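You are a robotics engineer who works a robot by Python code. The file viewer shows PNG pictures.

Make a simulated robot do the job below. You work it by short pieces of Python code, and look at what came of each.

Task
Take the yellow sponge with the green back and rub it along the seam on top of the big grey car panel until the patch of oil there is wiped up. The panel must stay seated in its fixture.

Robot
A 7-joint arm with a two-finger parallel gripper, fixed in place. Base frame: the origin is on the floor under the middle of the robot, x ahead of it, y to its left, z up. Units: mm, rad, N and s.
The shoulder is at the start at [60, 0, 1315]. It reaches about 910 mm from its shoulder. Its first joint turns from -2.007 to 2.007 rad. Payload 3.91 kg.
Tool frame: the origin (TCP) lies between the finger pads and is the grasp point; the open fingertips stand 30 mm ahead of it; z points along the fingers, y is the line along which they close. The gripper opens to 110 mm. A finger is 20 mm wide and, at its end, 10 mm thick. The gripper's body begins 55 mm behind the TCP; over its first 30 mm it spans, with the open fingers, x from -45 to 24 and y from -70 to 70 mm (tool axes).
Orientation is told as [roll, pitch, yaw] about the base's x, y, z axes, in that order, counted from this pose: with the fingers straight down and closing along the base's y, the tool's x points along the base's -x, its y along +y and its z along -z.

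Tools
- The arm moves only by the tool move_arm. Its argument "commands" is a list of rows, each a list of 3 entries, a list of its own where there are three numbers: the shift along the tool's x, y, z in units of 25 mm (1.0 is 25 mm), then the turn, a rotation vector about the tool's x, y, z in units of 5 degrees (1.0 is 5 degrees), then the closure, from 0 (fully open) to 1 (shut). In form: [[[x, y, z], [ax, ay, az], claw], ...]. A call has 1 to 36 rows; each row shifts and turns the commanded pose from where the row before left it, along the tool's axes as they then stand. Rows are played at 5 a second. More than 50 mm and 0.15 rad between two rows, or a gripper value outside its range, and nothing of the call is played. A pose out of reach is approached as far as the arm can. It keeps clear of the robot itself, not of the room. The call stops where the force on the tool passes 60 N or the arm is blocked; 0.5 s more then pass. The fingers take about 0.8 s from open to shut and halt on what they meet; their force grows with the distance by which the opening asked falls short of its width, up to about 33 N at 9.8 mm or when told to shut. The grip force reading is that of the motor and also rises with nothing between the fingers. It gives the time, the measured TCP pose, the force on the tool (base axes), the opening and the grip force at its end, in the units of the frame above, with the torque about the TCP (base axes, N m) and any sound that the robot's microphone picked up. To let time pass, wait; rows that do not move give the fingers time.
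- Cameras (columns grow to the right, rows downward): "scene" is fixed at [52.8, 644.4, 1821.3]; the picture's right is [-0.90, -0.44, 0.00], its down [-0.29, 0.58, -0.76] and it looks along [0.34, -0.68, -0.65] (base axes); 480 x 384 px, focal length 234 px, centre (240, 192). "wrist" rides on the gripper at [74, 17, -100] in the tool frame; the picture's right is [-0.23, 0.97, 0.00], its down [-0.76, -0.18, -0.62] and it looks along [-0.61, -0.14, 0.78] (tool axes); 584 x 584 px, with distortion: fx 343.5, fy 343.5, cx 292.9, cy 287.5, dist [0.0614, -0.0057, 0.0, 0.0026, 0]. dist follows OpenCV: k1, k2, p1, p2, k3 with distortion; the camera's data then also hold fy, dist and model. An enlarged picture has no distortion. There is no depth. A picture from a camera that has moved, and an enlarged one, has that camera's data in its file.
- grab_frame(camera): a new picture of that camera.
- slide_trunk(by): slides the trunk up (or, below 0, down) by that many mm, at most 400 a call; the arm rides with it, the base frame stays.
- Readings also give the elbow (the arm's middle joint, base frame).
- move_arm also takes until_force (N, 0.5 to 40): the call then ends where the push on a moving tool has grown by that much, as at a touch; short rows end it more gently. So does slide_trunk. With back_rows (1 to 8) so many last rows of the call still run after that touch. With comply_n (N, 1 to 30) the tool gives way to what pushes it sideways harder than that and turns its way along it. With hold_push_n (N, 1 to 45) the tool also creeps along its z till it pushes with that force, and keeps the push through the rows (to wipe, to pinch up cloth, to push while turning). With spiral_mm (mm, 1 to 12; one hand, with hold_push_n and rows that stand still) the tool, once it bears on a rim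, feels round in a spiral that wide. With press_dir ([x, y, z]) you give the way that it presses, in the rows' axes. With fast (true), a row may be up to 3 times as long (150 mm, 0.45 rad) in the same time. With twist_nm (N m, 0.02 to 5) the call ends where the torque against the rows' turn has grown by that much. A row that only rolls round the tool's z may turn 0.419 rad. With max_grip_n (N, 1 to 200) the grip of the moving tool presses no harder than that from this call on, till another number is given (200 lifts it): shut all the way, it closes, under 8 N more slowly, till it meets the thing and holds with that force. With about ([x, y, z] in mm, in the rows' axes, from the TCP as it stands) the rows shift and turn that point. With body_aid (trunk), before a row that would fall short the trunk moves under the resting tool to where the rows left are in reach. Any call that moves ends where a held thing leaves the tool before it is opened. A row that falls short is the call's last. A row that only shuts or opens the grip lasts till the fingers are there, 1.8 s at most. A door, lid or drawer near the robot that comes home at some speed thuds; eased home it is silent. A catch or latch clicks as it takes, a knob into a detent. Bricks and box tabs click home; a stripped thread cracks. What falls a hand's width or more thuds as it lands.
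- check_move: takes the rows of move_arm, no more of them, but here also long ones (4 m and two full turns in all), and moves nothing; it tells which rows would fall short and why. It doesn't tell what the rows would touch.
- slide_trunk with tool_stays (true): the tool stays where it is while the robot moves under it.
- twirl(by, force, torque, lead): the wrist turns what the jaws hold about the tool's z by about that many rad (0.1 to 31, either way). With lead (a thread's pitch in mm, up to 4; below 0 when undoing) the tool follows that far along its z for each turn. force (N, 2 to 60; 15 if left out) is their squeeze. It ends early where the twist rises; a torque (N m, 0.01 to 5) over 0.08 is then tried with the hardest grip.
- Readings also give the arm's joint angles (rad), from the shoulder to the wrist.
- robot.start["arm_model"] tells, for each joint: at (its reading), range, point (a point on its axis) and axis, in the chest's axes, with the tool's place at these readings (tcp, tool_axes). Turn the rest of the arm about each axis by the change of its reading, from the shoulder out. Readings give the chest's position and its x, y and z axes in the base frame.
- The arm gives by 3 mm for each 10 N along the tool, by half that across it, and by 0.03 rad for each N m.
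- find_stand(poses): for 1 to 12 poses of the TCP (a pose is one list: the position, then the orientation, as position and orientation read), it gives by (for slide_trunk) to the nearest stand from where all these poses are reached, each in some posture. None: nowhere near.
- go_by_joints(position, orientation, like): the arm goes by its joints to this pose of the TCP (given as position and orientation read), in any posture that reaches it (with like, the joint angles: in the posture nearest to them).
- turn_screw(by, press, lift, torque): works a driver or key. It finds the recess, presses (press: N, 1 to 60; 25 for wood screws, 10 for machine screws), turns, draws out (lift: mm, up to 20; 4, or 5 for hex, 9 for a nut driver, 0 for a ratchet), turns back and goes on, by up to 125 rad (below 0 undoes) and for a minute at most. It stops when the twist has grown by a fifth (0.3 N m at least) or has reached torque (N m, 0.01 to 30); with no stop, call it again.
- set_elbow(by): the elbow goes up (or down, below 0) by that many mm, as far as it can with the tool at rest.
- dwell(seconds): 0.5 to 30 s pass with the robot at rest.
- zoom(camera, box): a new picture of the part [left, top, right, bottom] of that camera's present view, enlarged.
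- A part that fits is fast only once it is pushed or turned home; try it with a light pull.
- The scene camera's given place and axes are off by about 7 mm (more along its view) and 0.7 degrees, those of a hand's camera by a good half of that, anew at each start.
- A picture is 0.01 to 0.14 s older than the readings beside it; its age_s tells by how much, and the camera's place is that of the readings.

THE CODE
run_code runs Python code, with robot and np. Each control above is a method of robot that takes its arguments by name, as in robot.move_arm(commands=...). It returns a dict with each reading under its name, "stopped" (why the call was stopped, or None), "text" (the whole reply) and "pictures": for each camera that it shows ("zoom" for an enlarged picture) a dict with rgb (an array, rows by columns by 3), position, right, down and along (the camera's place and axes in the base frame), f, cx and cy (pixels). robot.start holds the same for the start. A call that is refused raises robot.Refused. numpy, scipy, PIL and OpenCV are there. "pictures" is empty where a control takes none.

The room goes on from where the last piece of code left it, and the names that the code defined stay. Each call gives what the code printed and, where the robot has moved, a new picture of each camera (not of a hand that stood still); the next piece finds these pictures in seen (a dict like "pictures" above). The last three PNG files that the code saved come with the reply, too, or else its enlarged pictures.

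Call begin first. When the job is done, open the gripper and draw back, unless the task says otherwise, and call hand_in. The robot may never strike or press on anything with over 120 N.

Request:
begin()

```text
The code runs in /workdir/runs/start0.
time: 0.0
position: [494.8, -9.4, 1368.9]
orientation: [0.0, -0.002, 0.0]
ft_force: [0.3, 0.9, -0.5]
moment: [-0.01, -0.01, -0.01]
width: 109.9
finger_force: 0.0
joint angles: [0.099, 0.265, 0.096, 1.772, -0.028, 1.105, 0.007]
elbow: [198.4, -10.2, 1678.3]
trunk travel left (down, up): [-900.0, 90.0]
chest position: [-0.1, 1.0, 1315.3]
chest axes: [[1.0, 0.0, -0.0002], [0.0, 1.0, 0.0], [0.0002, 0.0, 1.0]]
at 0 s; pictures: scene, wrist
```

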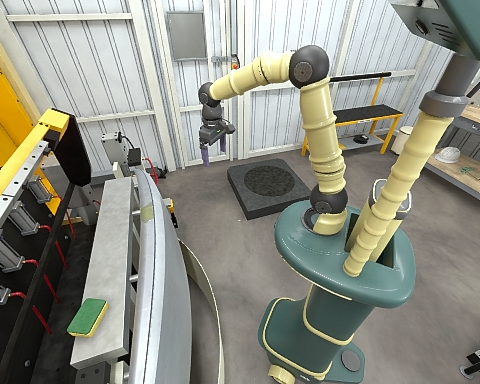

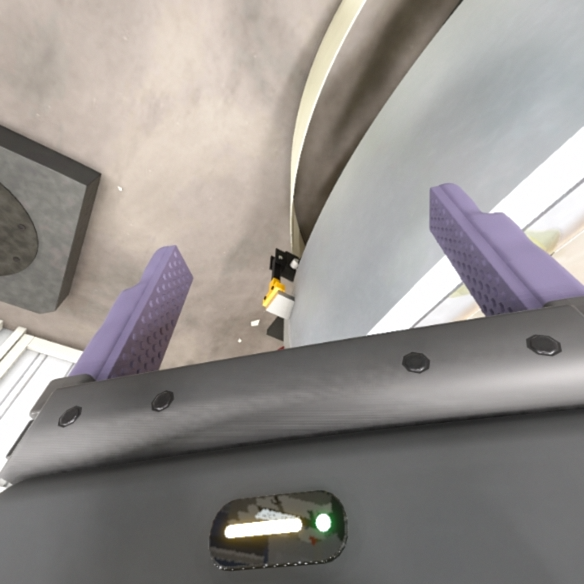

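```python
from PIL import Image
print({k:v for k,v in robot.start.items() if k not in('pictures',)})
for k,p in robot.start['pictures'].items():
    print(k,{a:b for a,b in p.items() if a!='rgb'})
z1=robot.zoom(camera='scene',box=[30,120,230,384])
z2=robot.zoom(camera='scene',box=[110,180,190,250])
z3=robot.zoom(camera='scene',box=[50,280,130,350])
```

```text
{'stopped': None, 'text': 'time: 0.0\nposition: [494.8, -9.4, 1368.9]\norientation: [0.0, -0.002, 0.0]\nft_force: [0.3, 0.9, -0.5]\nmoment: [-0.01, -0.01, -0.01]\nwidth: 109.9\nfinger_force: 0.0\njoint angles: [0.099, 0.265, 0.096, 1.772, -0.028, 1.105, 0.007]\nelbow: [198.4, -10.2, 1678.3]\ntrunk travel left (down, up): [-900.0, 90.0]\nchest position: [-0.1, 1.0, 1315.3]\nchest axes: [[1.0, 0.0, -0.0002], [0.0, 1.0, 0.0], [0.0002, 0.0, 1.0]]', 'time': 0.0, 'position': [494.8, -9.4, 1368.9], 'orientation': [0.0, -0.002, 0.0], 'ft_force': [0.3, 0.9, -0.5], 'moment': [-0.01, -0.01, -0.01], 'width': 109.9, 'finger_force': 0.0, 'joint angles': [0.099, 0.265, 0.096, 1.772, -0.028, 1.105, 0.007], 'elbow': [198.4, -10.2, 1678.3], 'trunk travel left (down, up)': [-900.0, 90.0], 'chest position': [-0.1, 1.0, 1315.3], 'chest axes': [[1.0, 0.0, -0.0002], [0.0, 1.0, 0.0], [0.0002, 0.0, 1.0]], 'arm_model': {'at': [0.09913, 0.26581, 0.09582, 1.77168, -0.02827, 1.10549, 0.00628], 'range': [[-1.95477, 1.95477], [-0.31416, 2.70526], [-2.56563, 2.56563], [0.03491, 2.56563], [-2.86234, 2.86234], [-2.00713, 2.00713], [-3.00197, 3.00197]], 'point': [[59.8, 0.0, -99.8], [59.8, 0.0, 0.2], [90.2, -3.1, 112.7], [197.5, -10.1, 365.3], [303.4, -10.6, 354.1], [492.7, -9.4, 259.1], [492.7, -9.4, 189.1]], 'axis': [[0.0002, 0.0, -1.0], [0.0989, 0.9951, 0.0001], [0.2613, -0.026, 0.9649], [0.0066, 0.9997, 0.0252], [0.8937, 0.0054, -0.4486], [-0.0061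, 1.0, -0.0001], [0.0002, -0.0001, -1.0]], 'slides': [False, False, False, False, False, False, False], 'tcp': [492.8, -9.5, 54.1], 'tool_axes': [[-1.0, 0.0002, -0.0002], [0.0002, 1.0, -0.0001], [0.0002, -0.0001, -1.0]]}}
scene {'position': array([  52.8,  644.4, 1821.3]), 'right': array([-0.8965, -0.4431,  0.    ]), 'down': array([-0.2876,  0.5819, -0.7607]), 'along': array([ 0.337 , -0.6819, -0.6491]), 'f': 233.7, 'cx': 240.0, 'cy': 192.0, 'age_s': 0.1}
wrist {'position': array([ 418.3,    8.6, 1468.8]), 'right': array([ 2.262e-01,  9.741e-01, -9.000e-04]), 'down': array([ 0.7623, -0.1764,  0.6227]), 'along': array([ 0.6065, -0.1416, -0.7824]), 'f': 343.5, 'cx': 292.9, 'cy': 287.5, 'fy': 343.5, 'dist': array([ 0.0614, -0.0057,  0.    ,  0.0026,  0.    ]), 'model': 'radial', 'age_s': 0.027}
at 0 s; pictures: 002_zoom.png, 003_zoom.png, 004_zoom.png
```

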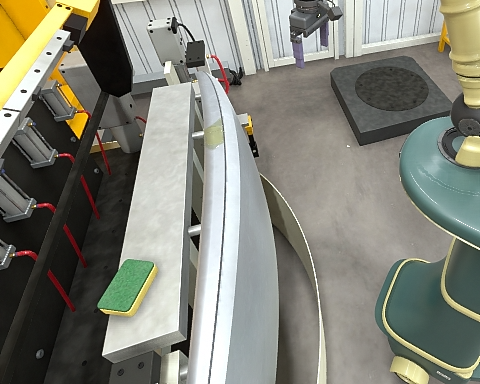

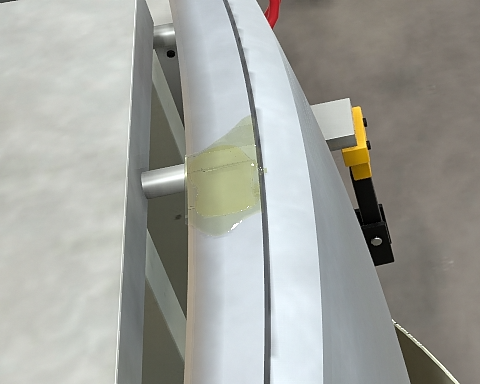

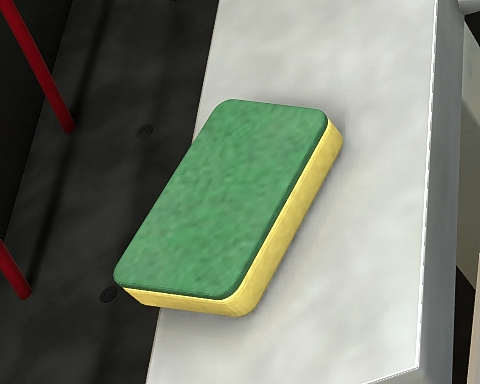

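```python
import cv2
from scipy.spatial.transform import Rotation as Rot
R0=np.diag([-1.,1,-1])
def Rof(o): return Rot.from_euler('xyz',o).as_matrix()@R0
def oof(R): return Rot.from_matrix(R@R0.T).as_euler('xyz')
S={'last':robot.start,'claw':0.0}
def cur():
    r=S['last']; return np.array(r['position'],float),Rof(r['orientation'])
def rows_to(p0,Ra,p1,Rb,claw,step=25,astep=0.08,n=None):
    d=np.array(p1,float)-p0
    rv=Rot.from_matrix(Ra.T@Rb).as_rotvec()
    if n is None: n=max(1,int(np.ceil(max(np.linalg.norm(d)/step,np.linalg.norm(rv)/astep))))
    rows=[];R=Ra.copy()
    for i in range(n):
        rows.append([list(map(float,R.T@d/n/25)),list(map(float,rv/n/np.radians(5))),claw])
        R=R@Rot.from_rotvec(rv/n).as_matrix()
    return rows
def show(r):
    print({k:r.get(k) for k in('stopped','time','position','orientation','ft_force','moment','width','finger_force','joint angles','elbow')})
def mv(rows,quiet=False,**kw):
    r=robot.move_arm(commands=rows,**kw); S['last']=r
    if not quiet: show(r)
    return r
def goto(p,o=None,claw=None,step=25,astep=0.08,**kw):
    if claw is not None: S['claw']=claw
    p0,Ra=cur(); Rb=Ra if o is None else (Rof(o) if np.ndim(o)==1 else o)
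    return mv(rows_to(p0,Ra,p,Rb,S['claw'],step,astep),**kw)
def ray(pic,u,v):
    if 'dist' in pic and pic['dist'] is not None and np.any(pic['dist']):
        K=np.array([[pic['f'],0,pic['cx']],[0,pic.get('fy',pic['f']),pic['cy']],[0,0,1]])
        x,y=cv2.undistortPoints(np.array([[[u,v]]],float),K,np.array(pic['dist'],float))[0,0]
    else: x,y=(u-pic['cx'])/pic['f'],(v-pic['cy'])/pic['f']
    d=x*np.array(pic['right'])+y*np.array(pic['down'])+np.array(pic['along'])
    return np.array(pic['position'],float),d/np.linalg.norm(d)
def proj(pic,P):
    P=np.atleast_2d(P).astype(float)-pic['position']
    c=np.stack([P@pic['right'],P@pic['down'],P@pic['along']],1)
    K=np.array([[pic['f'],0,pic['cx']],[0,pic.get('fy',pic['f']),pic['cy']],[0,0,1]])
    d=np.array(pic['dist'],float) if pic.get('dist') is not None else np.zeros(5)
    return cv2.projectPoints(c,np.zeros(3),np.zeros(3),K,d)[0][:,0]
def tri(*obs):
    A=np.zeros((3,3));b=np.zeros(3);rs=[ray(*o) for o in obs]
    for o,d in rs:
        M=np.eye(3)-np.outer(d,d);A+=M;b+=M@o
    P=np.linalg.solve(A,b)
    return P.round(1),[round(float(np.linalg.norm(np.cross(P-o,d))),1) for o,d in rs]
def onz(pic,u,v,z):
    o,d=ray(pic,u,v); return (o+d*(z-o[2])/d[2]).round(1)
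for z in (z1,z2,z3): print({a:b for a,b in z['pictures']['zoom'].items() if a!='rgb'})
sc0=robot.start['pictures']['scene']; w0=robot.start['pictures']['wrist']
print(tri((sc0,147,213),(w0,543,240)))
r=goto([520,200,1370],[0,0,0]); P1=r['pictures']
```

```text
{'position': array([  52.8,  644.4, 1821.3]), 'right': array([-0.8965, -0.4431,  0.    ]), 'down': array([-0.2876,  0.5819, -0.7607]), 'along': array([ 0.337 , -0.6819, -0.6491]), 'f': 339.9, 'cx': 349.1, 'cy': 104.7, 'age_s': 0.1}
{'position': array([  52.8,  644.4, 1821.3]), 'right': array([-0.8965, -0.4431,  0.    ]), 'down': array([-0.2876,  0.5819, -0.7607]), 'along': array([ 0.337 , -0.6819, -0.6491]), 'f': 1282.0, 'cx': 733.7, 'cy': 65.8, 'age_s': 0.1}
{'position': array([  52.8,  644.4, 1821.3]), 'right': array([-0.8965, -0.4431,  0.    ]), 'down': array([-0.2876,  0.5819, -0.7607]), 'along': array([ 0.337 , -0.6819, -0.6491]), 'f': 1282.0, 'cx': 1062.9, 'cy': -482.7, 'age_s': 0.1}
(array([ 671. ,  221.2, 1148.6]), [5.9, 5.9])
{'stopped': None, 'time': 2.3, 'position': [518.7, 199.4, 1369.5], 'orientation': [-0.002, 0.0, 0.0], 'ft_force': [0.0, -0.5, -1.0], 'moment': [-0.03, 0.0, 0.01], 'width': 109.9, 'finger_force': 0.1, 'joint angles': [-0.283, 0.438, 0.188, 1.506, -0.087, 1.206, 0.485], 'elbow': [245.4, 62.6, 1651.3]}
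at 2 s; pictures: scene, wrist
```

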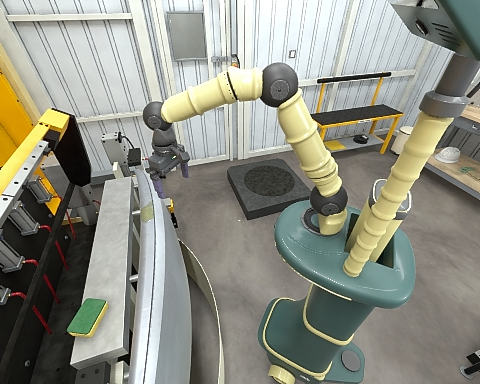

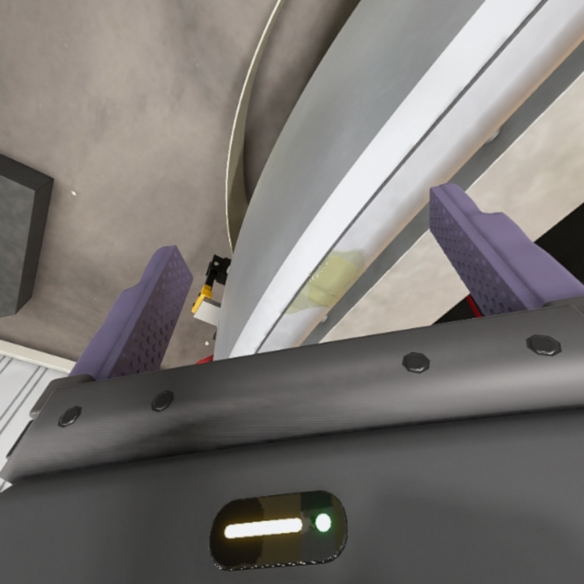

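```python
zA=robot.zoom(camera='wrist',box=[250,210,400,360])['pictures']['zoom']
r=goto([640,230,1340],[0,0,0]); P2=r['pictures']
Image.fromarray(zA['rgb']).save('zA.png')
```

```text
{'stopped': None, 'time': 4.1, 'position': [639.8, 231.1, 1341.1], 'orientation': [0.0, -0.002, 0.0], 'ft_force': [0.6, 0.2, -0.4], 'moment': [-0.05, -0.01, 0.01], 'width': 109.9, 'finger_force': 0.0, 'joint angles': [-0.316, 0.829, 0.162, 0.883, -0.12, 1.438, 0.442], 'elbow': [352.9, 101.6, 1551.6]}
at 4 s; pictures: scene, wrist, zA.png
```

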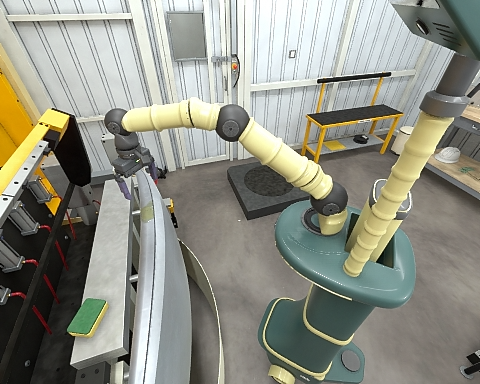

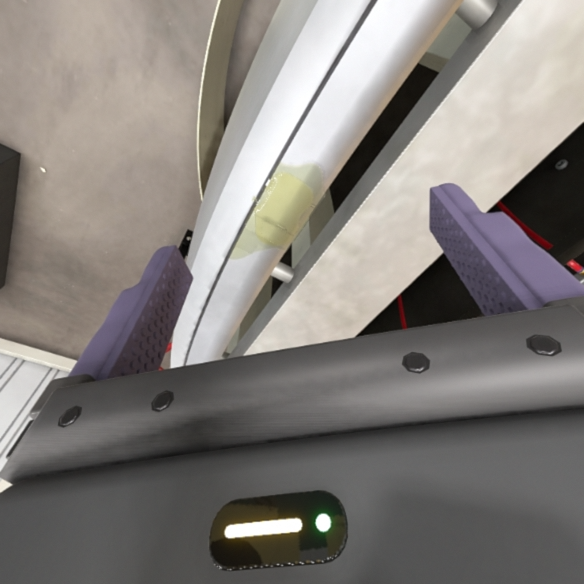

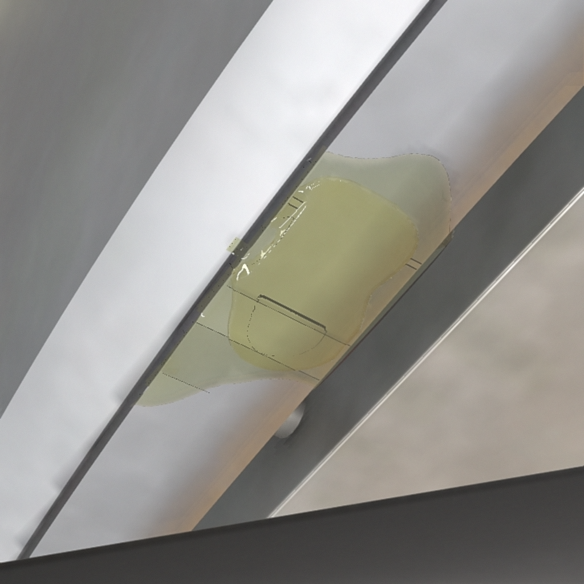

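```python
zB=robot.zoom(camera='wrist',box=[205,135,355,285])['pictures']['zoom']
r=goto([540,400,1340],[0,0,0]); P3=r['pictures']
Image.fromarray(zB['rgb']).save('zB.png')
```

```text
{'stopped': None, 'time': 6.2, 'position': [539.5, 399.6, 1341.1], 'orientation': [-0.002, -0.002, 0.0], 'ft_force': [-0.1, -0.8, -0.5], 'moment': [0.02, -0.01, 0.01], 'width': 109.9, 'finger_force': 0.1, 'joint angles': [-0.632, 0.826, 0.159, 0.888, -0.12, 1.436, 0.757], 'elbow': [306.6, 186.4, 1547.5]}
at 6 s; pictures: scene, wrist, zB.png
```

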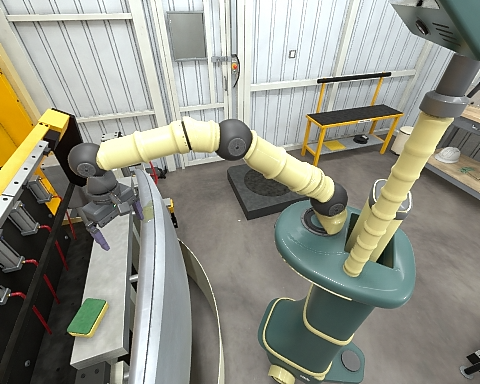

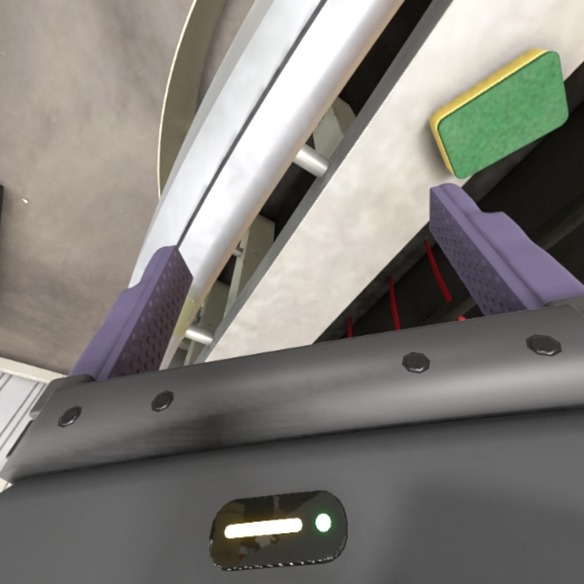

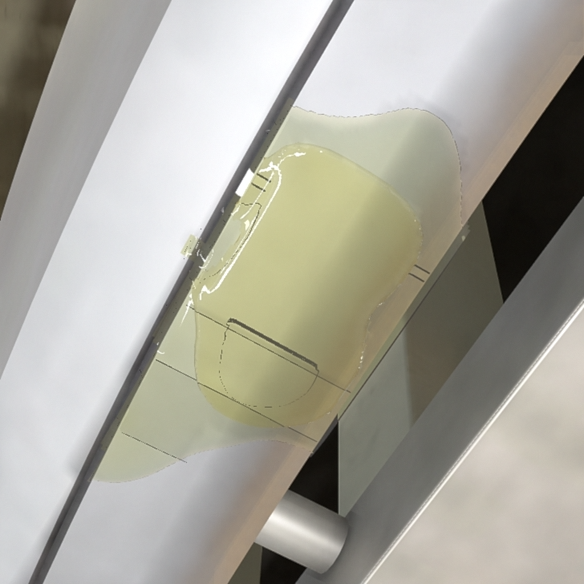

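```python
for n,a,b in [('dlL',(260,296),(230,320)),('dlR',(326,331),(318,367)),('bit',(233,245),(188,245)),('dblL',(296,203),(261,182)),('dblR',(412,263),(420,272)),('tip',(138,403),(97,480)),('tl',(325,152),(296,107)),('edge',(319,379),(315,441))]:
    print(n,tri((zA,*a),(zB,*b)))
zC=robot.zoom(camera='wrist',box=[415,30,584,199])['pictures']['zoom']
r=goto([440,540,1320],[0,0,0]); P4=r['pictures']
Image.fromarray(zC['rgb']).save('zC.png')
```

```text
dlL (array([ 712.2,  185.2, 1131. ]), [0.4, 0.4])
dlR (array([ 728.8,  204. , 1134.2]), [0.2, 0.2])
bit (array([ 690.7,  180.7, 1130.3]), [0.4, 0.4])
dblL (array([ 679.3,  202.5, 1130.6]), [0.6, 0.6])
dblR (array([ 711. ,  234.7, 1129.5]), [0.4, 0.4])
tip (array([ 753.5,  134.2, 1126.3]), [0.6, 0.6])
tl (array([ 665.4,  214.3, 1126.8]), [0.3, 0.3])
edge (array([ 751.5,  197.9, 1131.8]), [0.7, 0.7])
{'stopped': None, 'time': 8.2, 'position': [439.0, 540.3, 1319.9], 'orientation': [0.005, 0.004, 0.0], 'ft_force': [-0.2, 0.2, 0.3], 'moment': [0.0, -0.01, 0.01], 'width': 109.9, 'finger_force': 0.0, 'joint angles': [-0.918, 1.005, 0.15, 0.581, -0.12, 1.559, 1.0], 'elbow': [266.3, 279.2, 1492.1]}
at 8 s; pictures: scene, wrist, zC.png
```

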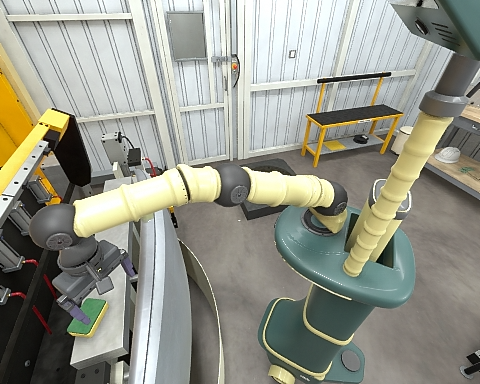

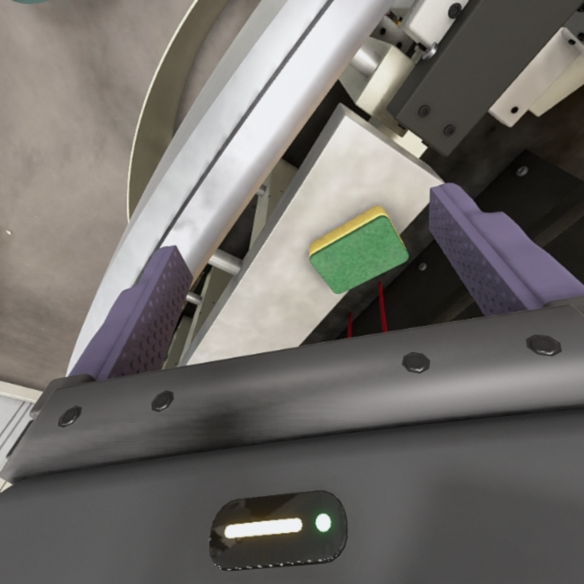

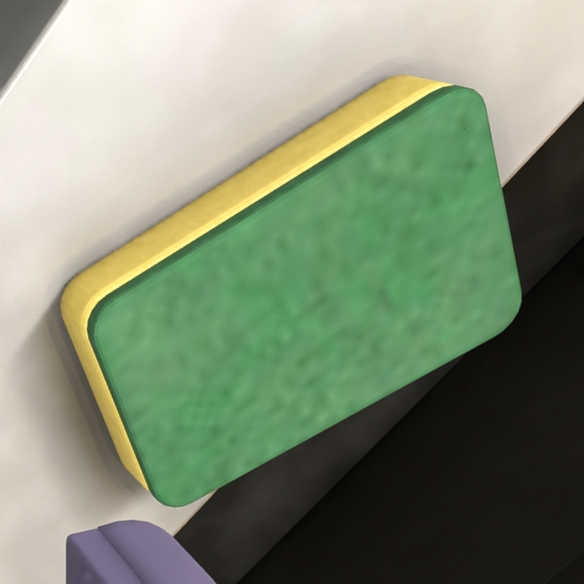

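```python
zD=robot.zoom(camera='wrist',box=[290,180,430,320])['pictures']['zoom']
Image.fromarray(zD['rgb']).save('zD.png')
```

```text
at 8 s; pictures: zD.png
```

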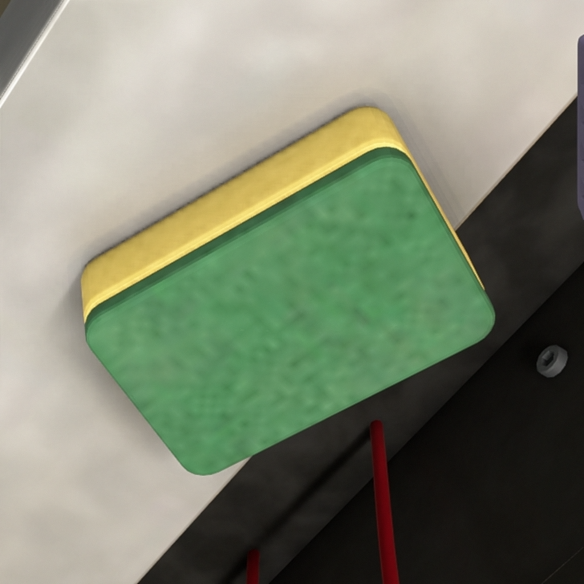

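```python
zs=z3['pictures']['zoom']
cs=[]
for n,a,b,c in [('A',(99,318),(88,335),(324,113)),('B',(477,93),(401,156),(231,293)),('C',(518,318),(492,331),(115,279)),('D',(163,503),(193,473),(224,101))]:
    t=tri((zC,*a),(zD,*b)); cs.append(t[0]); print(n,t,tri((zC,*a),(zD,*b),(zs,*c)))
cs=np.array(cs); print(cs.mean(0),[np.linalg.norm(cs[i]-cs[(i+1)%4]) for i in range(4)])
# rectify
def ortho(pic,z,c,half,res=0.4,ang=0):
    n=int(2*half/res); g=(np.arange(n)-n/2)*res
    U,V=np.meshgrid(g,g)
    ca,sa=np.cos(ang),np.sin(ang)
    # picture right = e1 (ang from x), picture up = e2
    X=c[0]+U*ca+V*sa; Y=c[1]+U*sa-V*ca
    uv=proj(pic,np.stack([X.ravel(),Y.ravel(),np.full(X.size,z)],1)).astype(np.float32)
    return cv2.remap(pic['rgb'],uv[:,0].reshape(n,n),uv[:,1].reshape(n,n),cv2.INTER_LINEAR)
zt=cs[:,2].mean(); c=cs.mean(0)
Image.fromarray(np.hstack([ortho(zC,zt,c,100),ortho(zD,zt,c,100)])).save('o.png')
print('shelf corner',tri((P4['wrist'],340,103),(sc0,129,353)), tri((P4['wrist'],444,182),(sc0,70,363)))
```

```text
A (array([ 575. ,  528.7, 1103.1]), [0.5, 0.5]) (array([ 576.8,  530.1, 1096.3]), [0.4, 3.1, 2.9])
B (array([ 544.5,  614. , 1099.5]), [0.6, 0.6]) (array([ 545.6,  616.4, 1092.7]), [2.0, 2.5, 3.1])
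C (array([ 599.1,  633.2, 1102.8]), [0.1, 0.1]) (array([ 602.4,  637.2, 1094.8]), [1.0, 3.1, 2.6])
D (array([ 630.8,  548.5, 1100.1]), [0.3, 0.3]) (array([ 633.2,  550.1, 1094.9]), [0.2, 2.3, 2.1])
[ 587.35   581.1   1101.375] [np.float64(90.66035517247873), np.float64(57.97145849467653), np.float64(90.47800837772681), np.float64(59.284736652868695)]
Traceback (most recent call last):
  File "code7", line 18, in <module>
    print('shelf corner',tri((P4['wrist'],340,103),(sc0,129,353)), tri((P4['wrist'],444,182),(sc0,70,363)))
                              ~~^^^^^^^^^
KeyError: 'wrist'
at 8 s; pictures: o.png
```

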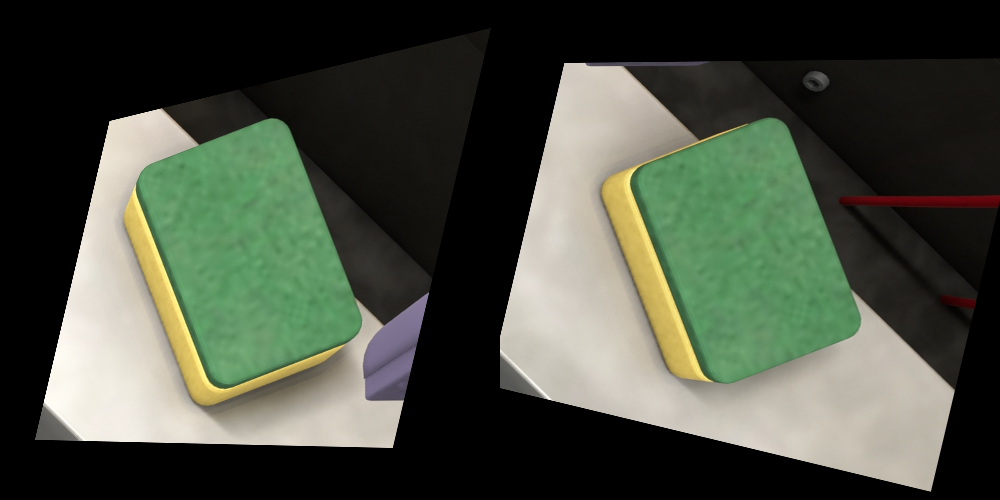

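```python
w4=seen['wrist']
r=goto([470,440,1330],[0,0,0])
w5=robot.grab_frame(camera='wrist')['pictures']['wrist']
def grid(im,c,half,res,step=50):
    im=im.copy();n=im.shape[0]
    for x in np.arange(np.ceil((c[0]-half)/step)*step,c[0]+half,step):
        u=int((x-c[0])/res+n/2); cv2.line(im,(u,0),(u,n),(255,0,0),1); cv2.putText(im,str(int(x)),(u+2,12),0,0.4,(255,255,0),1)
    for y in np.arange(np.ceil((c[1]-half)/step)*step,c[1]+half,step):
        v=int(-(y-c[1])/res+n/2); cv2.line(im,(0,v),(n,v),(255,0,0),1); cv2.putText(im,str(int(y)),(2,v-2),0,0.4,(255,255,0),1)
    return im
c=[540,500]
Image.fromarray(np.hstack([grid(ortho(w,1130,c,250,0.8),c,250,0.8) for w in (w4,w5)])).save('o1.png')
Image.fromarray(np.hstack([grid(ortho(w,1075,c,250,0.8),c,250,0.8) for w in (w4,w5)])).save('o2.png')
```

```text
{'stopped': None, 'time': 9.7, 'position': [471.0, 438.4, 1329.4], 'orientation': [-0.001, 0.0, -0.001], 'ft_force': [0.2, 0.7, 0.3], 'moment': [0.05, -0.01, -0.01], 'width': 109.9, 'finger_force': 0.0, 'joint angles': [-0.745, 0.744, 0.152, 1.084, -0.105, 1.321, 0.883], 'elbow': [273.0, 200.4, 1577.0]}
at 10 s; pictures: scene, wrist, o1.png, o2.png
```

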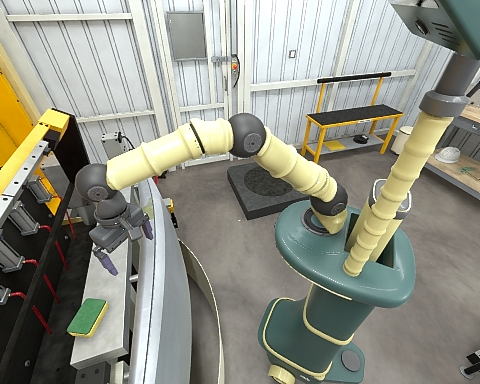

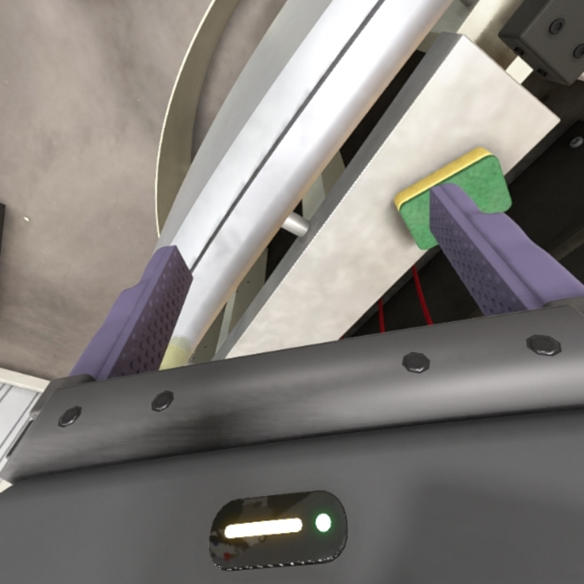

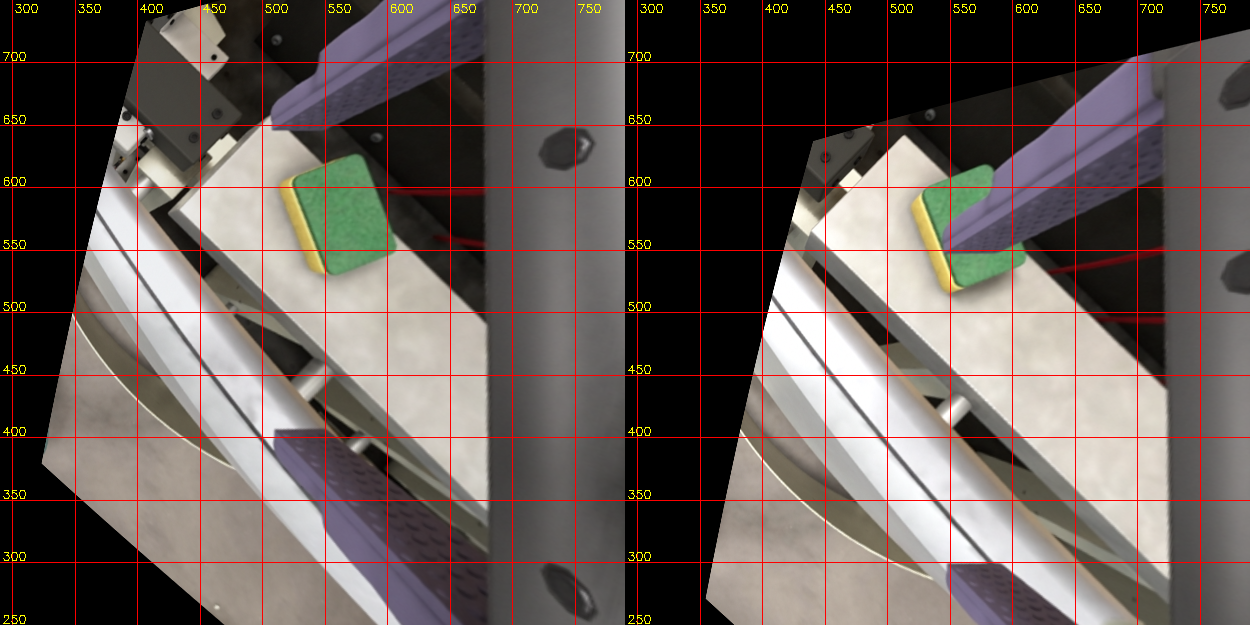

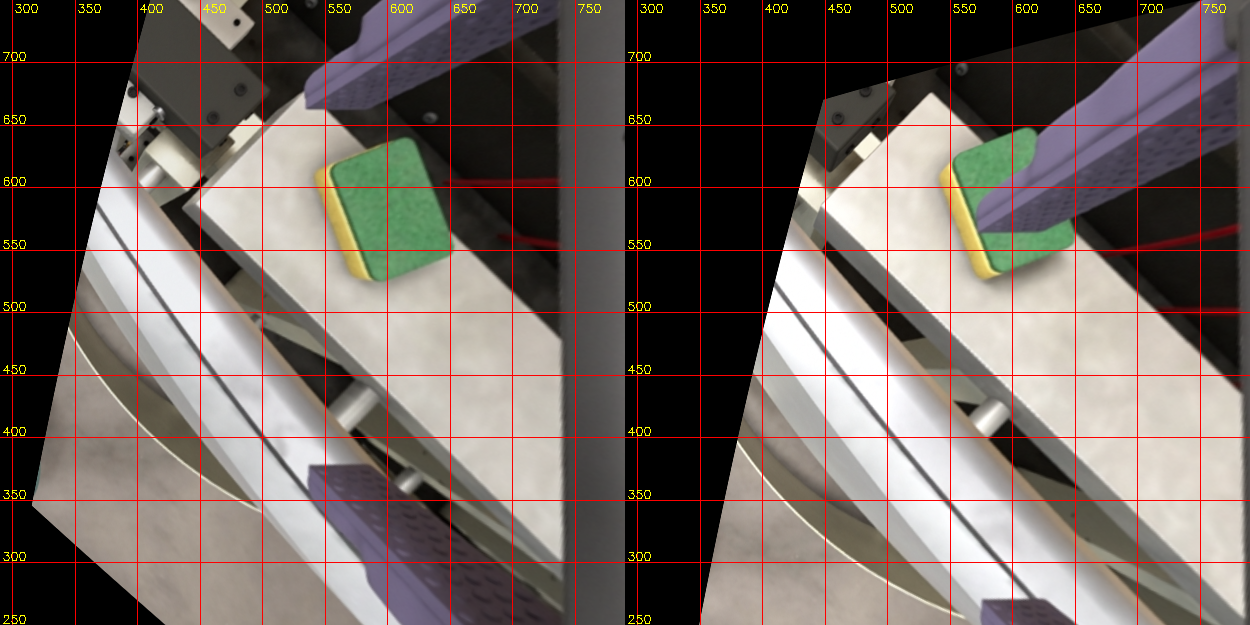

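```python
from scipy.optimize import least_squares
AM=robot.start['arm_model']
def fk(q,chest):
    R=np.eye(3);t=np.zeros(3);pts=[]
    for i in range(7):
        a=np.array(AM['axis'][i]);a/=np.linalg.norm(a);p=np.array(AM['point'][i])
        pts.append(R@p+t+chest)
        Ri=Rot.from_rotvec(a*(q[i]-AM['at'][i])).as_matrix()
        t=R@(p-Ri@p)+t;R=R@Ri
    return R@np.array(AM['tcp'])+t+chest,R@np.array(AM['tool_axes']).T,np.array(pts)
lo,hi=np.array(AM['range']).T
def ik(p,R,q0,chest):
    def f(q):
        P,Rr,_=fk(q,chest)
        return np.r_[P-p,200*Rot.from_matrix(Rr@R.T).as_rotvec(),0.5*(q-q0)*np.array([1,1,3,1,1,1,0.1])]
    s=least_squares(f,np.clip(q0,lo+1e-3,hi-1e-3),bounds=(lo,hi))
    return s.x.round(2),round(float(np.linalg.norm(s.fun[:6])),1)
def Rtool(az,tilt,out=True):
    # z leans toward azimuth az by tilt (deg)
    a,t=np.radians(az),np.radians(tilt)
    u=np.array([np.cos(a),np.sin(a),0]);k=np.array([0,0,1.])
    z=u*np.sin(t)-k*np.cos(t); x=u*np.cos(t)+k*np.sin(t)
    if not out: x=-x
    return np.stack([x,np.cross(z,x),z],1)
ch=np.array(S['last']['chest position']);q=np.array(S['last']['joint angles']);print(ch,fk(q,ch)[0],S['last']['position'])
for out in (True,False):
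  for tilt in (30,35,40):
    for dz in (0,90,-60):
        c2=ch+[0,0,dz]
        q0=q.copy(); q0[6]=-2.5 if out else 0.5
        print(out,tilt,dz,'grasp',ik([577,577,1113],Rtool(20,tilt,out),q0,c2),'above',ik([560,570,1220],Rtool(20,tilt,out),q0,c2))
for j7 in(-2.9,2.5):
  for p in ([640,280,1165],[700,195,1165],[780,130,1165]):
    q0=np.array([-.3,1,0.1,1,0,0.6,j7]);print(p,ik(p,Rtool(48,35),q0,ch))
```

```text
[  -0.    -1.5 1314.2] [ 469.65393143  437.48857035 1329.29339934] [471.0, 438.4, 1329.4]
True 30 0 grasp (array([-0.88,  1.32,  0.11,  0.65, -0.53,  0.78, -2.3 ]), 0.0) above (array([-0.89,  1.1 ,  0.12,  0.78, -0.5 ,  0.86, -2.32]), 0.0)
True 30 90 grasp (array([-0.89,  1.51,  0.1 ,  0.51, -0.55,  0.73, -2.28]), 0.0) above (array([-0.89,  1.21,  0.11,  0.83, -0.57,  0.72, -2.22]), 0.0)
True 30 -60 grasp (array([-0.88,  1.23,  0.11,  0.64, -0.49,  0.86, -2.35]), 0.0) above (array([-0.89,  1.07,  0.12,  0.67, -0.46,  1.  , -2.4 ]), 0.0)
True 35 0 grasp (array([-0.89,  1.27,  0.09,  0.79, -0.68,  0.65, -2.13]), 0.0) above (array([-0.9 ,  1.06,  0.11,  0.91, -0.63,  0.74, -2.19]), 0.0)
True 35 90 grasp (array([-0.9 ,  1.45,  0.08,  0.67, -0.73,  0.59, -2.08]), 0.0) above (array([-0.9 ,  1.18,  0.09,  0.94, -0.74,  0.61, -2.05]), 0.0)
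True 35 -60 grasp (array([-0.89,  1.18,  0.1 ,  0.79, -0.63,  0.72, -2.2 ]), 0.0) above (array([-0.9 ,  1.01,  0.11,  0.82, -0.56,  0.86, -2.28]), 0.0)
True 40 0 grasp (array([-0.91,  1.24,  0.08,  0.9 , -0.88,  0.56, -1.92]), 0.0) above (array([-0.91,  1.03,  0.09,  1.01, -0.8 ,  0.64, -2.02]), 0.0)
True 40 90 grasp (array([-0.91,  1.42,  0.06,  0.78, -0.95,  0.5 , -1.83]), 0.0) above (array([-0.92,  1.16,  0.08,  1.03, -0.95,  0.54, -1.83]), 0.0)
True 40 -60 grasp (array([-0.9 ,  1.15,  0.09,  0.91, -0.8 ,  0.62, -2.02]), 0.0) above (array([-0.91,  0.97,  0.1 ,  0.94, -0.7 ,  0.74, -2.14]), 0.0)
False 30 0 grasp (array([-0.88,  1.32,  0.11,  0.65, -0.53,  0.78,  0.84]), 0.0) above (array([-0.89,  1.1 ,  0.12,  0.78, -0.5 ,  0.86,  0.82]), 0.0)
False 30 90 grasp (array([-0.89,  1.51,  0.1 ,  0.51, -0.55,  0.73,  0.86]), 0.0) above (array([-0.89,  1.21,  0.11,  0.83, -0.57,  0.72,  0.92]), 0.0)
False 30 -60 grasp (array([-0.88,  1.23,  0.11,  0.64, -0.49,  0.86,  0.79]), 0.0) above (array([-0.89,  1.07,  0.12,  0.67, -0.46,  1.  ,  0.74]), 0.0)
False 35 0 grasp (array([-0.89,  1.27,  0.09,  0.79, -0.68,  0.65,  1.01]), 0.0) above (array([-0.9 ,  1.06,  0.11,  0.91, -0.63,  0.74,  0.95]), 0.0)
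False 35 90 grasp (array([-0.9 ,  1.45,  0.08,  0.67, -0.73,  0.59,  1.07]), 0.0) above (array([-0.9 ,  1.18,  0.09,  0.94, -0.74,  0.61,  1.09]), 0.0)
False 35 -60 grasp (array([-0.89,  1.18,  0.1 ,  0.79, -0.63,  0.72,  0.94]), 0.0) above (array([-0.9 ,  1.01,  0.11,  0.82, -0.56,  0.86,  0.86]), 0.0)
False 40 0 grasp (array([-0.91,  1.24,  0.07,  0.9 , -0.88,  0.56,  1.22]), 0.0) above (array([-0.91,  1.03,  0.09,  1.01, -0.8 ,  0.64,  1.12]), 0.0)
False 40 90 grasp (array([-0.91,  1.42,  0.06,  0.78, -0.95,  0.5 ,  1.31]), 0.0) above (array([-0.92,  1.16,  0.08,  1.03, -0.95,  0.54,  1.31]), 0.0)
False 40 -60 grasp (array([-0.9 ,  1.15,  0.09,  0.91, -0.8 ,  0.62,  1.12]), 0.0) above (array([-0.91,  0.97,  0.1 ,  0.94, -0.7 ,  0.74,  1.  ]), 0.0)
[640, 280, 1165] (array([ 0.  ,  0.91,  0.59,  1.63, -0.77,  0.2 , -3.  ]), 0.0)
[700, 195, 1165] (array([ 0.38,  1.21,  1.11,  1.47, -1.22,  0.58, -3.  ]), 0.1)
[780, 130, 1165] (array([ 0.45,  1.46,  1.43,  1.27, -1.57,  0.83, -3.  ]), 32.8)
[640, 280, 1165] (array([-0.19,  0.85,  0.28,  1.63,  0.5 ,  0.17,  2.15]), 0.0)
[700, 195, 1165] (array([-0.07,  0.9 ,  0.2 ,  1.47,  0.64,  0.36,  1.91]), 0.0)
[780, 130, 1165] (array([0.  , 1.08, 0.16, 1.06, 0.5 , 0.63, 2.  ]), 0.0)
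at 10 s; pictures: none, as the robot has not moved
```

```python
r=goto([450,430,1330],[0,0,0])
rows=[[[0,0,0],[0,0,-200/5/16],0.0]]*16
print(robot.check_move(commands=rows)['text'])
r=mv(rows)
r=goto([490,490,1290],Rtool(20,32))
```

```text
{'stopped': None, 'time': 10.3, 'position': [448.5, 431.9, 1331.0], 'orientation': [-0.001, -0.002, -0.001], 'ft_force': [-0.1, 0.2, -0.2], 'moment': [-0.02, -0.02, 0.0], 'width': 109.9, 'finger_force': 0.1, 'joint angles': [-0.756, 0.681, 0.154, 1.201, -0.101, 1.267, 0.906], 'elbow': [256.2, 189.6, 1595.1]}
every row is in reach
{'stopped': None, 'time': 13.9, 'position': [451.3, 432.0, 1330.5], 'orientation': [0.001, -0.002, -2.792], 'ft_force': [-0.6, 1.2, 0.5], 'moment': [-0.03, 0.0, 0.01], 'width': 109.9, 'finger_force': 0.1, 'joint angles': [-0.382, 0.848, 0.953, 1.194, -0.668, 1.412, -2.232], 'elbow': [330.3, 141.2, 1557.7]}
{'stopped': None, 'time': 16.0, 'position': [488.7, 491.4, 1288.7], 'orientation': [-0.006, 0.556, -2.798], 'ft_force': [-0.1, 0.1, -0.4], 'moment': [0.03, 0.04, 0.03], 'width': 109.9, 'finger_force': 0.0, 'joint angles': [-0.536, 0.782, 0.71, 1.443, -1.141, 0.881, -1.812], 'elbow': [300.3, 172.7, 1572.3]}
at 16 s; pictures: scene, wrist
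```

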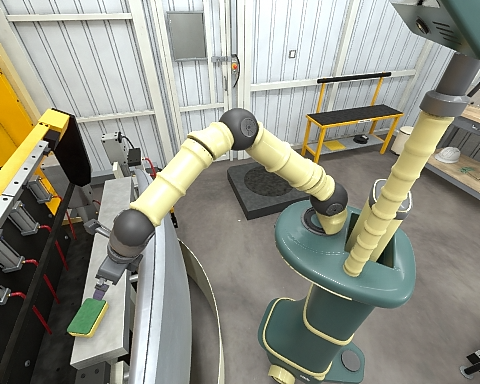

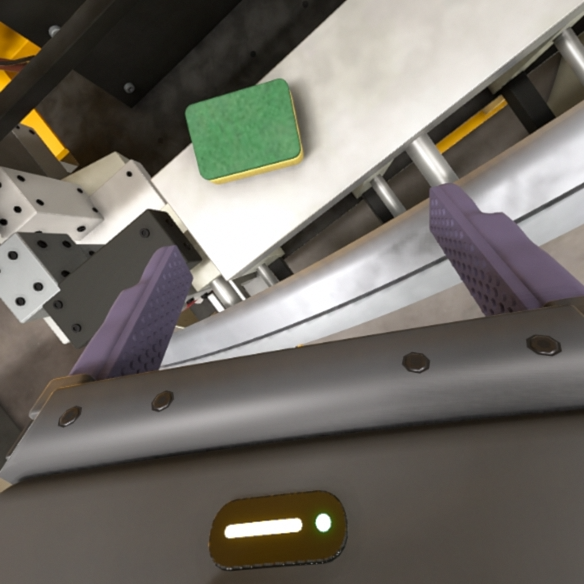

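```python
w6=seen['wrist']
r=goto([545,560,1200],Rtool(20,32))
w7=robot.grab_frame(camera='wrist')['pictures']['wrist']
c=[587,581]
Image.fromarray(np.hstack([grid(ortho(w,1101,c,80,0.3),c,80,0.3,20) for w in (w6,w7)])).save('o1.png')
```

```text
{'stopped': None, 'time': 17.6, 'position': [545.1, 560.2, 1199.7], 'orientation': [0.008, 0.562, -2.79], 'ft_force': [-0.4, 0.5, 0.2], 'moment': [0.01, 0.0, 0.0], 'width': 109.9, 'finger_force': 0.1, 'joint angles': [-0.677, 1.114, 0.641, 1.007, -1.18, 0.904, -1.948], 'elbow': [326.5, 244.8, 1461.1]}
at 18 s; pictures: scene, wrist, o1.png
```

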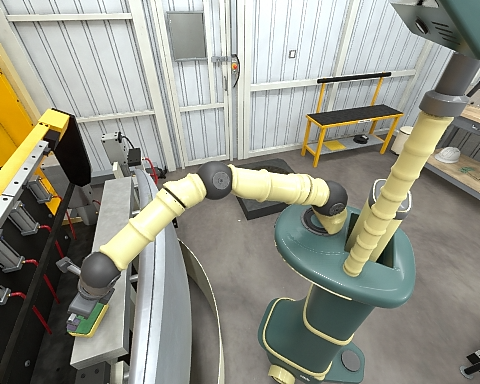

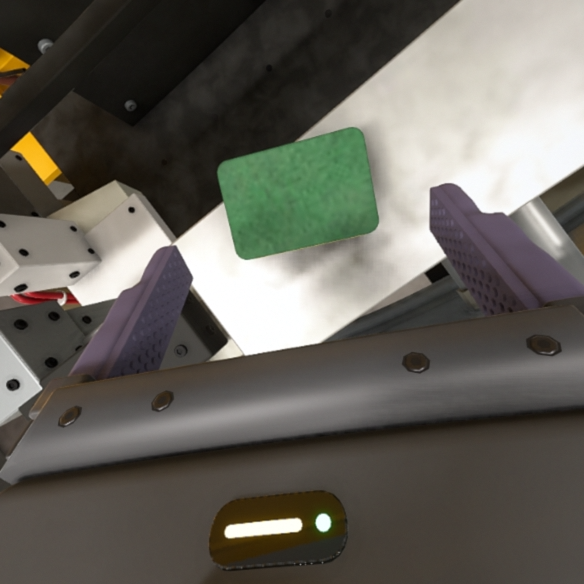

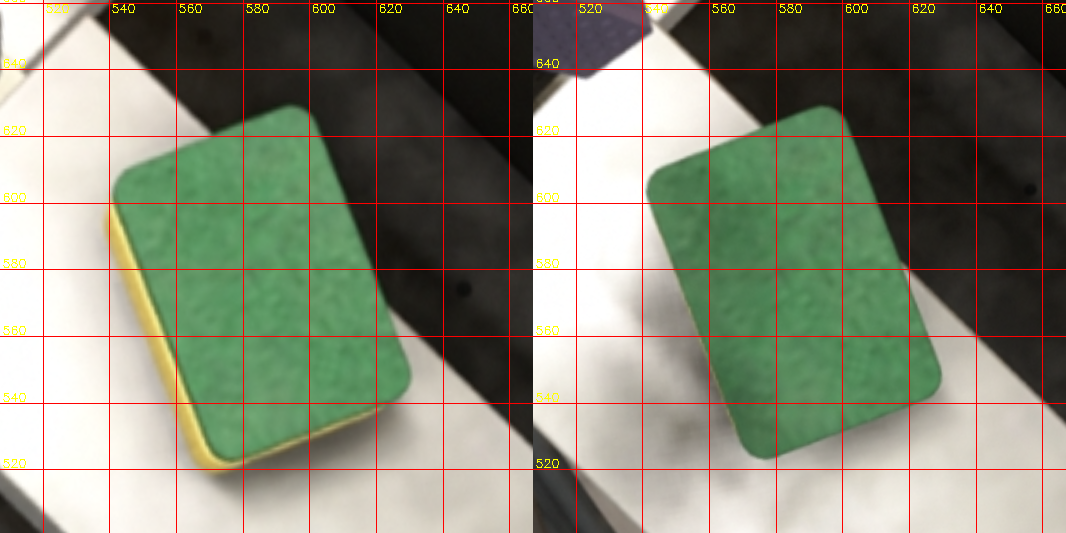

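```python
def fit_sponge(w,z,c=(587,581)):
    o=ortho(w,z,c,80,0.25).astype(int)
    m=((o[...,1]>o[...,0]+20)&(o[...,1]>o[...,2]+15)).astype(np.uint8)
    cn=max(cv2.findContours(m,cv2.RETR_EXTERNAL,cv2.CHAIN_APPROX_NONE)[0],key=cv2.contourArea)
    (u,v),(a,b),an=cv2.minAreaRect(cn)
    return np.round([c[0]+(u-320)*.25,c[1]-(v-320)*.25,a*.25,b*.25,an],1)
for n,w in(('w4',w4),('zC',zC),('zD',zD),('w6',w6),('w7',w7)): print(n,fit_sponge(w,1101))
p,R=cur()
for sx in(-10,10):
  for sy in(-55,55): print(sx,sy,proj(w7,p+R@[sx,sy,30]).round(1))
zl=robot.zoom(camera='wrist',box=[120,220,220,320])['pictures']['zoom']
zr=robot.zoom(camera='wrist',box=[400,160,500,260])['pictures']['zoom']
ims=[]
for zz,sy in((zl,-55),(zr,55)):
    im=zz['rgb'].copy()
    pts=proj(zz,[p+R@v for v in([-10,sy,0],[-10,sy,30],[10,sy,30],[10,sy,0])])
    cv2.polylines(im,[pts.astype(np.int32)],False,(255,0,0),1); ims.append(im)
Image.fromarray(np.hstack(ims)).save('o1.png')
print('bar',tri((w6,57,31),(w7,46,46)),tri((w6,129,87),(w7,131,106)))
```

```text
w4 [585.9 580.8  94.9  67.7  68.8]
zC [586.7 580.2  95.1  66.7  68.9]
zD [585.9 580.7  94.5  67.4  68.8]
w6 [585.6 576.2  94.7  65.5  69. ]
w7 [585.3 576.4  94.1  64.2  68.9]
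-10 -55 [[184.1 277.1]]
-10 55 [[426.8 229.4]]
10 -55 [[164.3 241. ]]
10 55 [[427.6 184.1]]
bar (array([741. , 936. , 887.5]), [0.1, 0.1]) (array([742. , 940. , 706.3]), [0.3, 0.3])
at 18 s; pictures: o1.png
```

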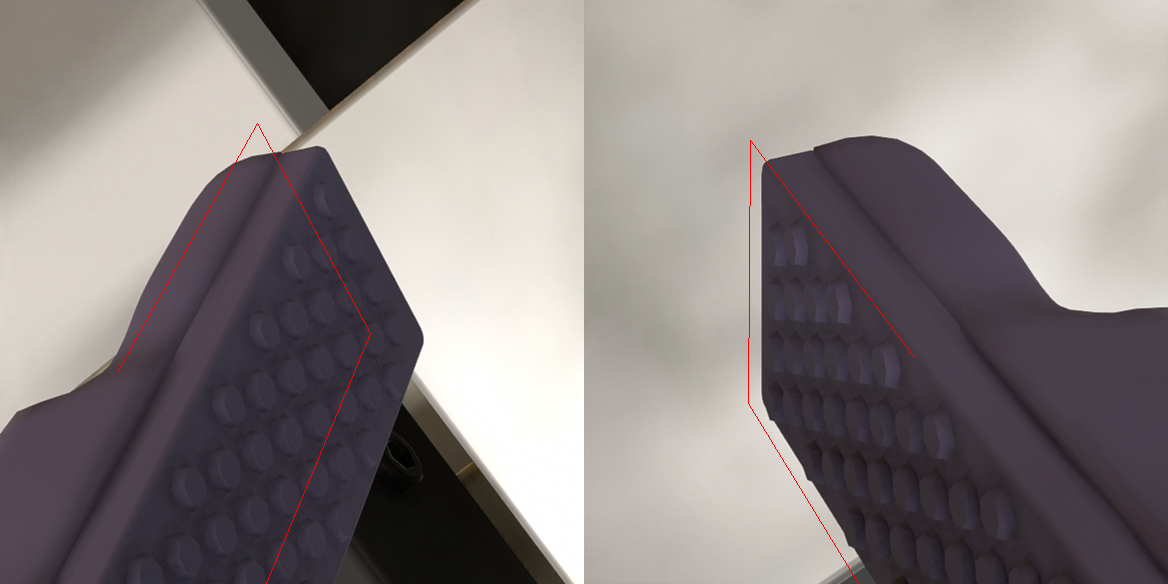

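```python
Rg=Rtool(21.1,32)
r=goto([573,574,1165],Rg)
za=robot.zoom(camera='wrist',box=[120,20,500,400])['pictures']['zoom']
r=mv([[[0,0,0],[0,0,0],0.16]]*3)
zb=robot.zoom(camera='wrist',box=[120,20,500,400])['pictures']['zoom']
Image.fromarray(np.hstack([za['rgb'],zb['rgb']])).save('o1.png')
r=mv([[[0,0,0],[0,0,0],0.0]]*3)
print(fit_sponge(za,1100))
```

```text
{'stopped': None, 'time': 18.4, 'position': [572.9, 574.7, 1167.1], 'orientation': [-0.003, 0.558, -2.77], 'ft_force': [0.1, 0.8, 0.2], 'moment': [0.0, -0.01, 0.01], 'width': 109.9, 'finger_force': 0.0, 'joint angles': [-0.698, 1.248, 0.656, 0.799, -1.161, 0.902, -2.089], 'elbow': [335.5, 259.7, 1409.1]}
{'stopped': None, 'time': 19.3, 'position': [572.9, 572.7, 1166.3], 'orientation': [-0.003, 0.558, -2.77], 'ft_force': [-0.8, 0.1, -0.3], 'moment': [0.02, -0.01, 0.02], 'width': 91.9, 'finger_force': 0.1, 'joint angles': [-0.696, 1.246, 0.656, 0.803, -1.161, 0.901, -2.089], 'elbow': [333.4, 260.1, 1413.1]}
{'stopped': None, 'time': 20.3, 'position': [573.1, 572.9, 1165.8], 'orientation': [-0.003, 0.558, -2.768], 'ft_force': [0.1, 1.2, 0.3], 'moment': [-0.03, -0.01, -0.02], 'width': 109.9, 'finger_force': 0.0, 'joint angles': [-0.696, 1.248, 0.656, 0.799, -1.159, 0.902, -2.091], 'elbow': [335.9, 260.6, 1410.3]}
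[585.2 575.3  94.4  64.3  68.9]
at 20 s; pictures: scene, wrist, o1.png
```

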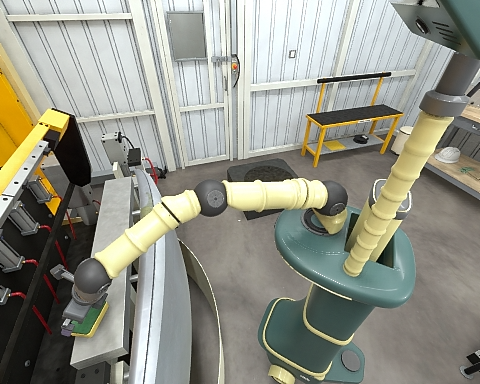

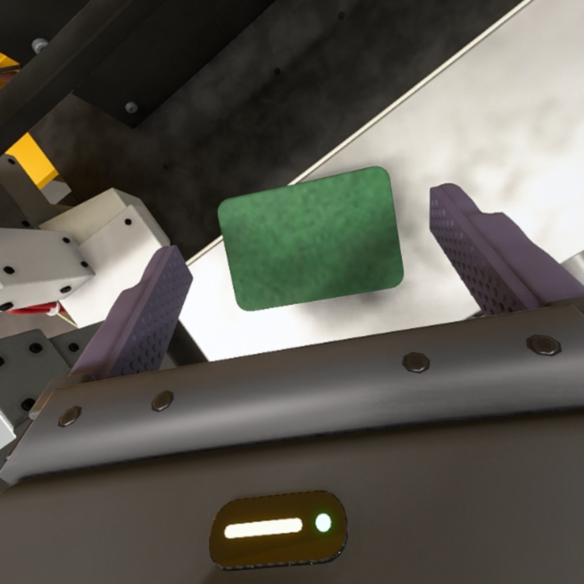

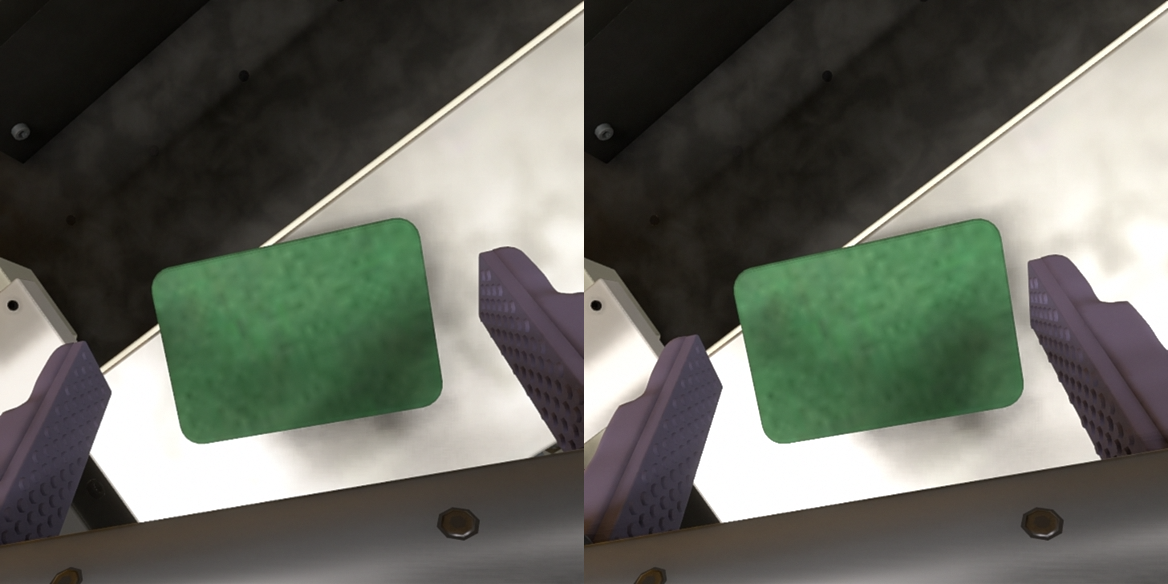

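```python
r=goto([575,574.5,1130],Rg,step=10,until_force=3)
r=robot.dwell(seconds=0.5);S['last']=r;show(r)
za=robot.zoom(camera='wrist',box=[140,100,480,440])['pictures']['zoom']
zs=robot.zoom(camera='scene',box=[45,260,145,360])['pictures']['zoom']
```

```text
{'stopped': None, 'time': 22.1, 'position': [576.2, 575.0, 1130.6], 'orientation': [-0.004, 0.555, -2.777], 'ft_force': [-0.2, -0.1, 0.0], 'moment': [0.02, 0.02, 0.02], 'width': 109.9, 'finger_force': 0.0, 'joint angles': [-0.712, 1.304, 0.628, 0.778, -1.173, 0.864, -2.063], 'elbow': [336.1, 265.0, 1388.2]}
{'stopped': None, 'time': 22.6, 'position': [576.1, 575.0, 1130.8], 'orientation': [-0.004, 0.557, -2.777], 'ft_force': [0.1, -0.1, 0.8], 'moment': [0.02, -0.02, -0.02], 'width': 109.9, 'finger_force': 0.1, 'joint angles': [-0.712, 1.304, 0.627, 0.778, -1.173, 0.864, -2.063], 'elbow': [334.0, 269.5, 1391.4]}
at 23 s; pictures: scene, wrist, 038_zoom.png, 039_zoom.png
```

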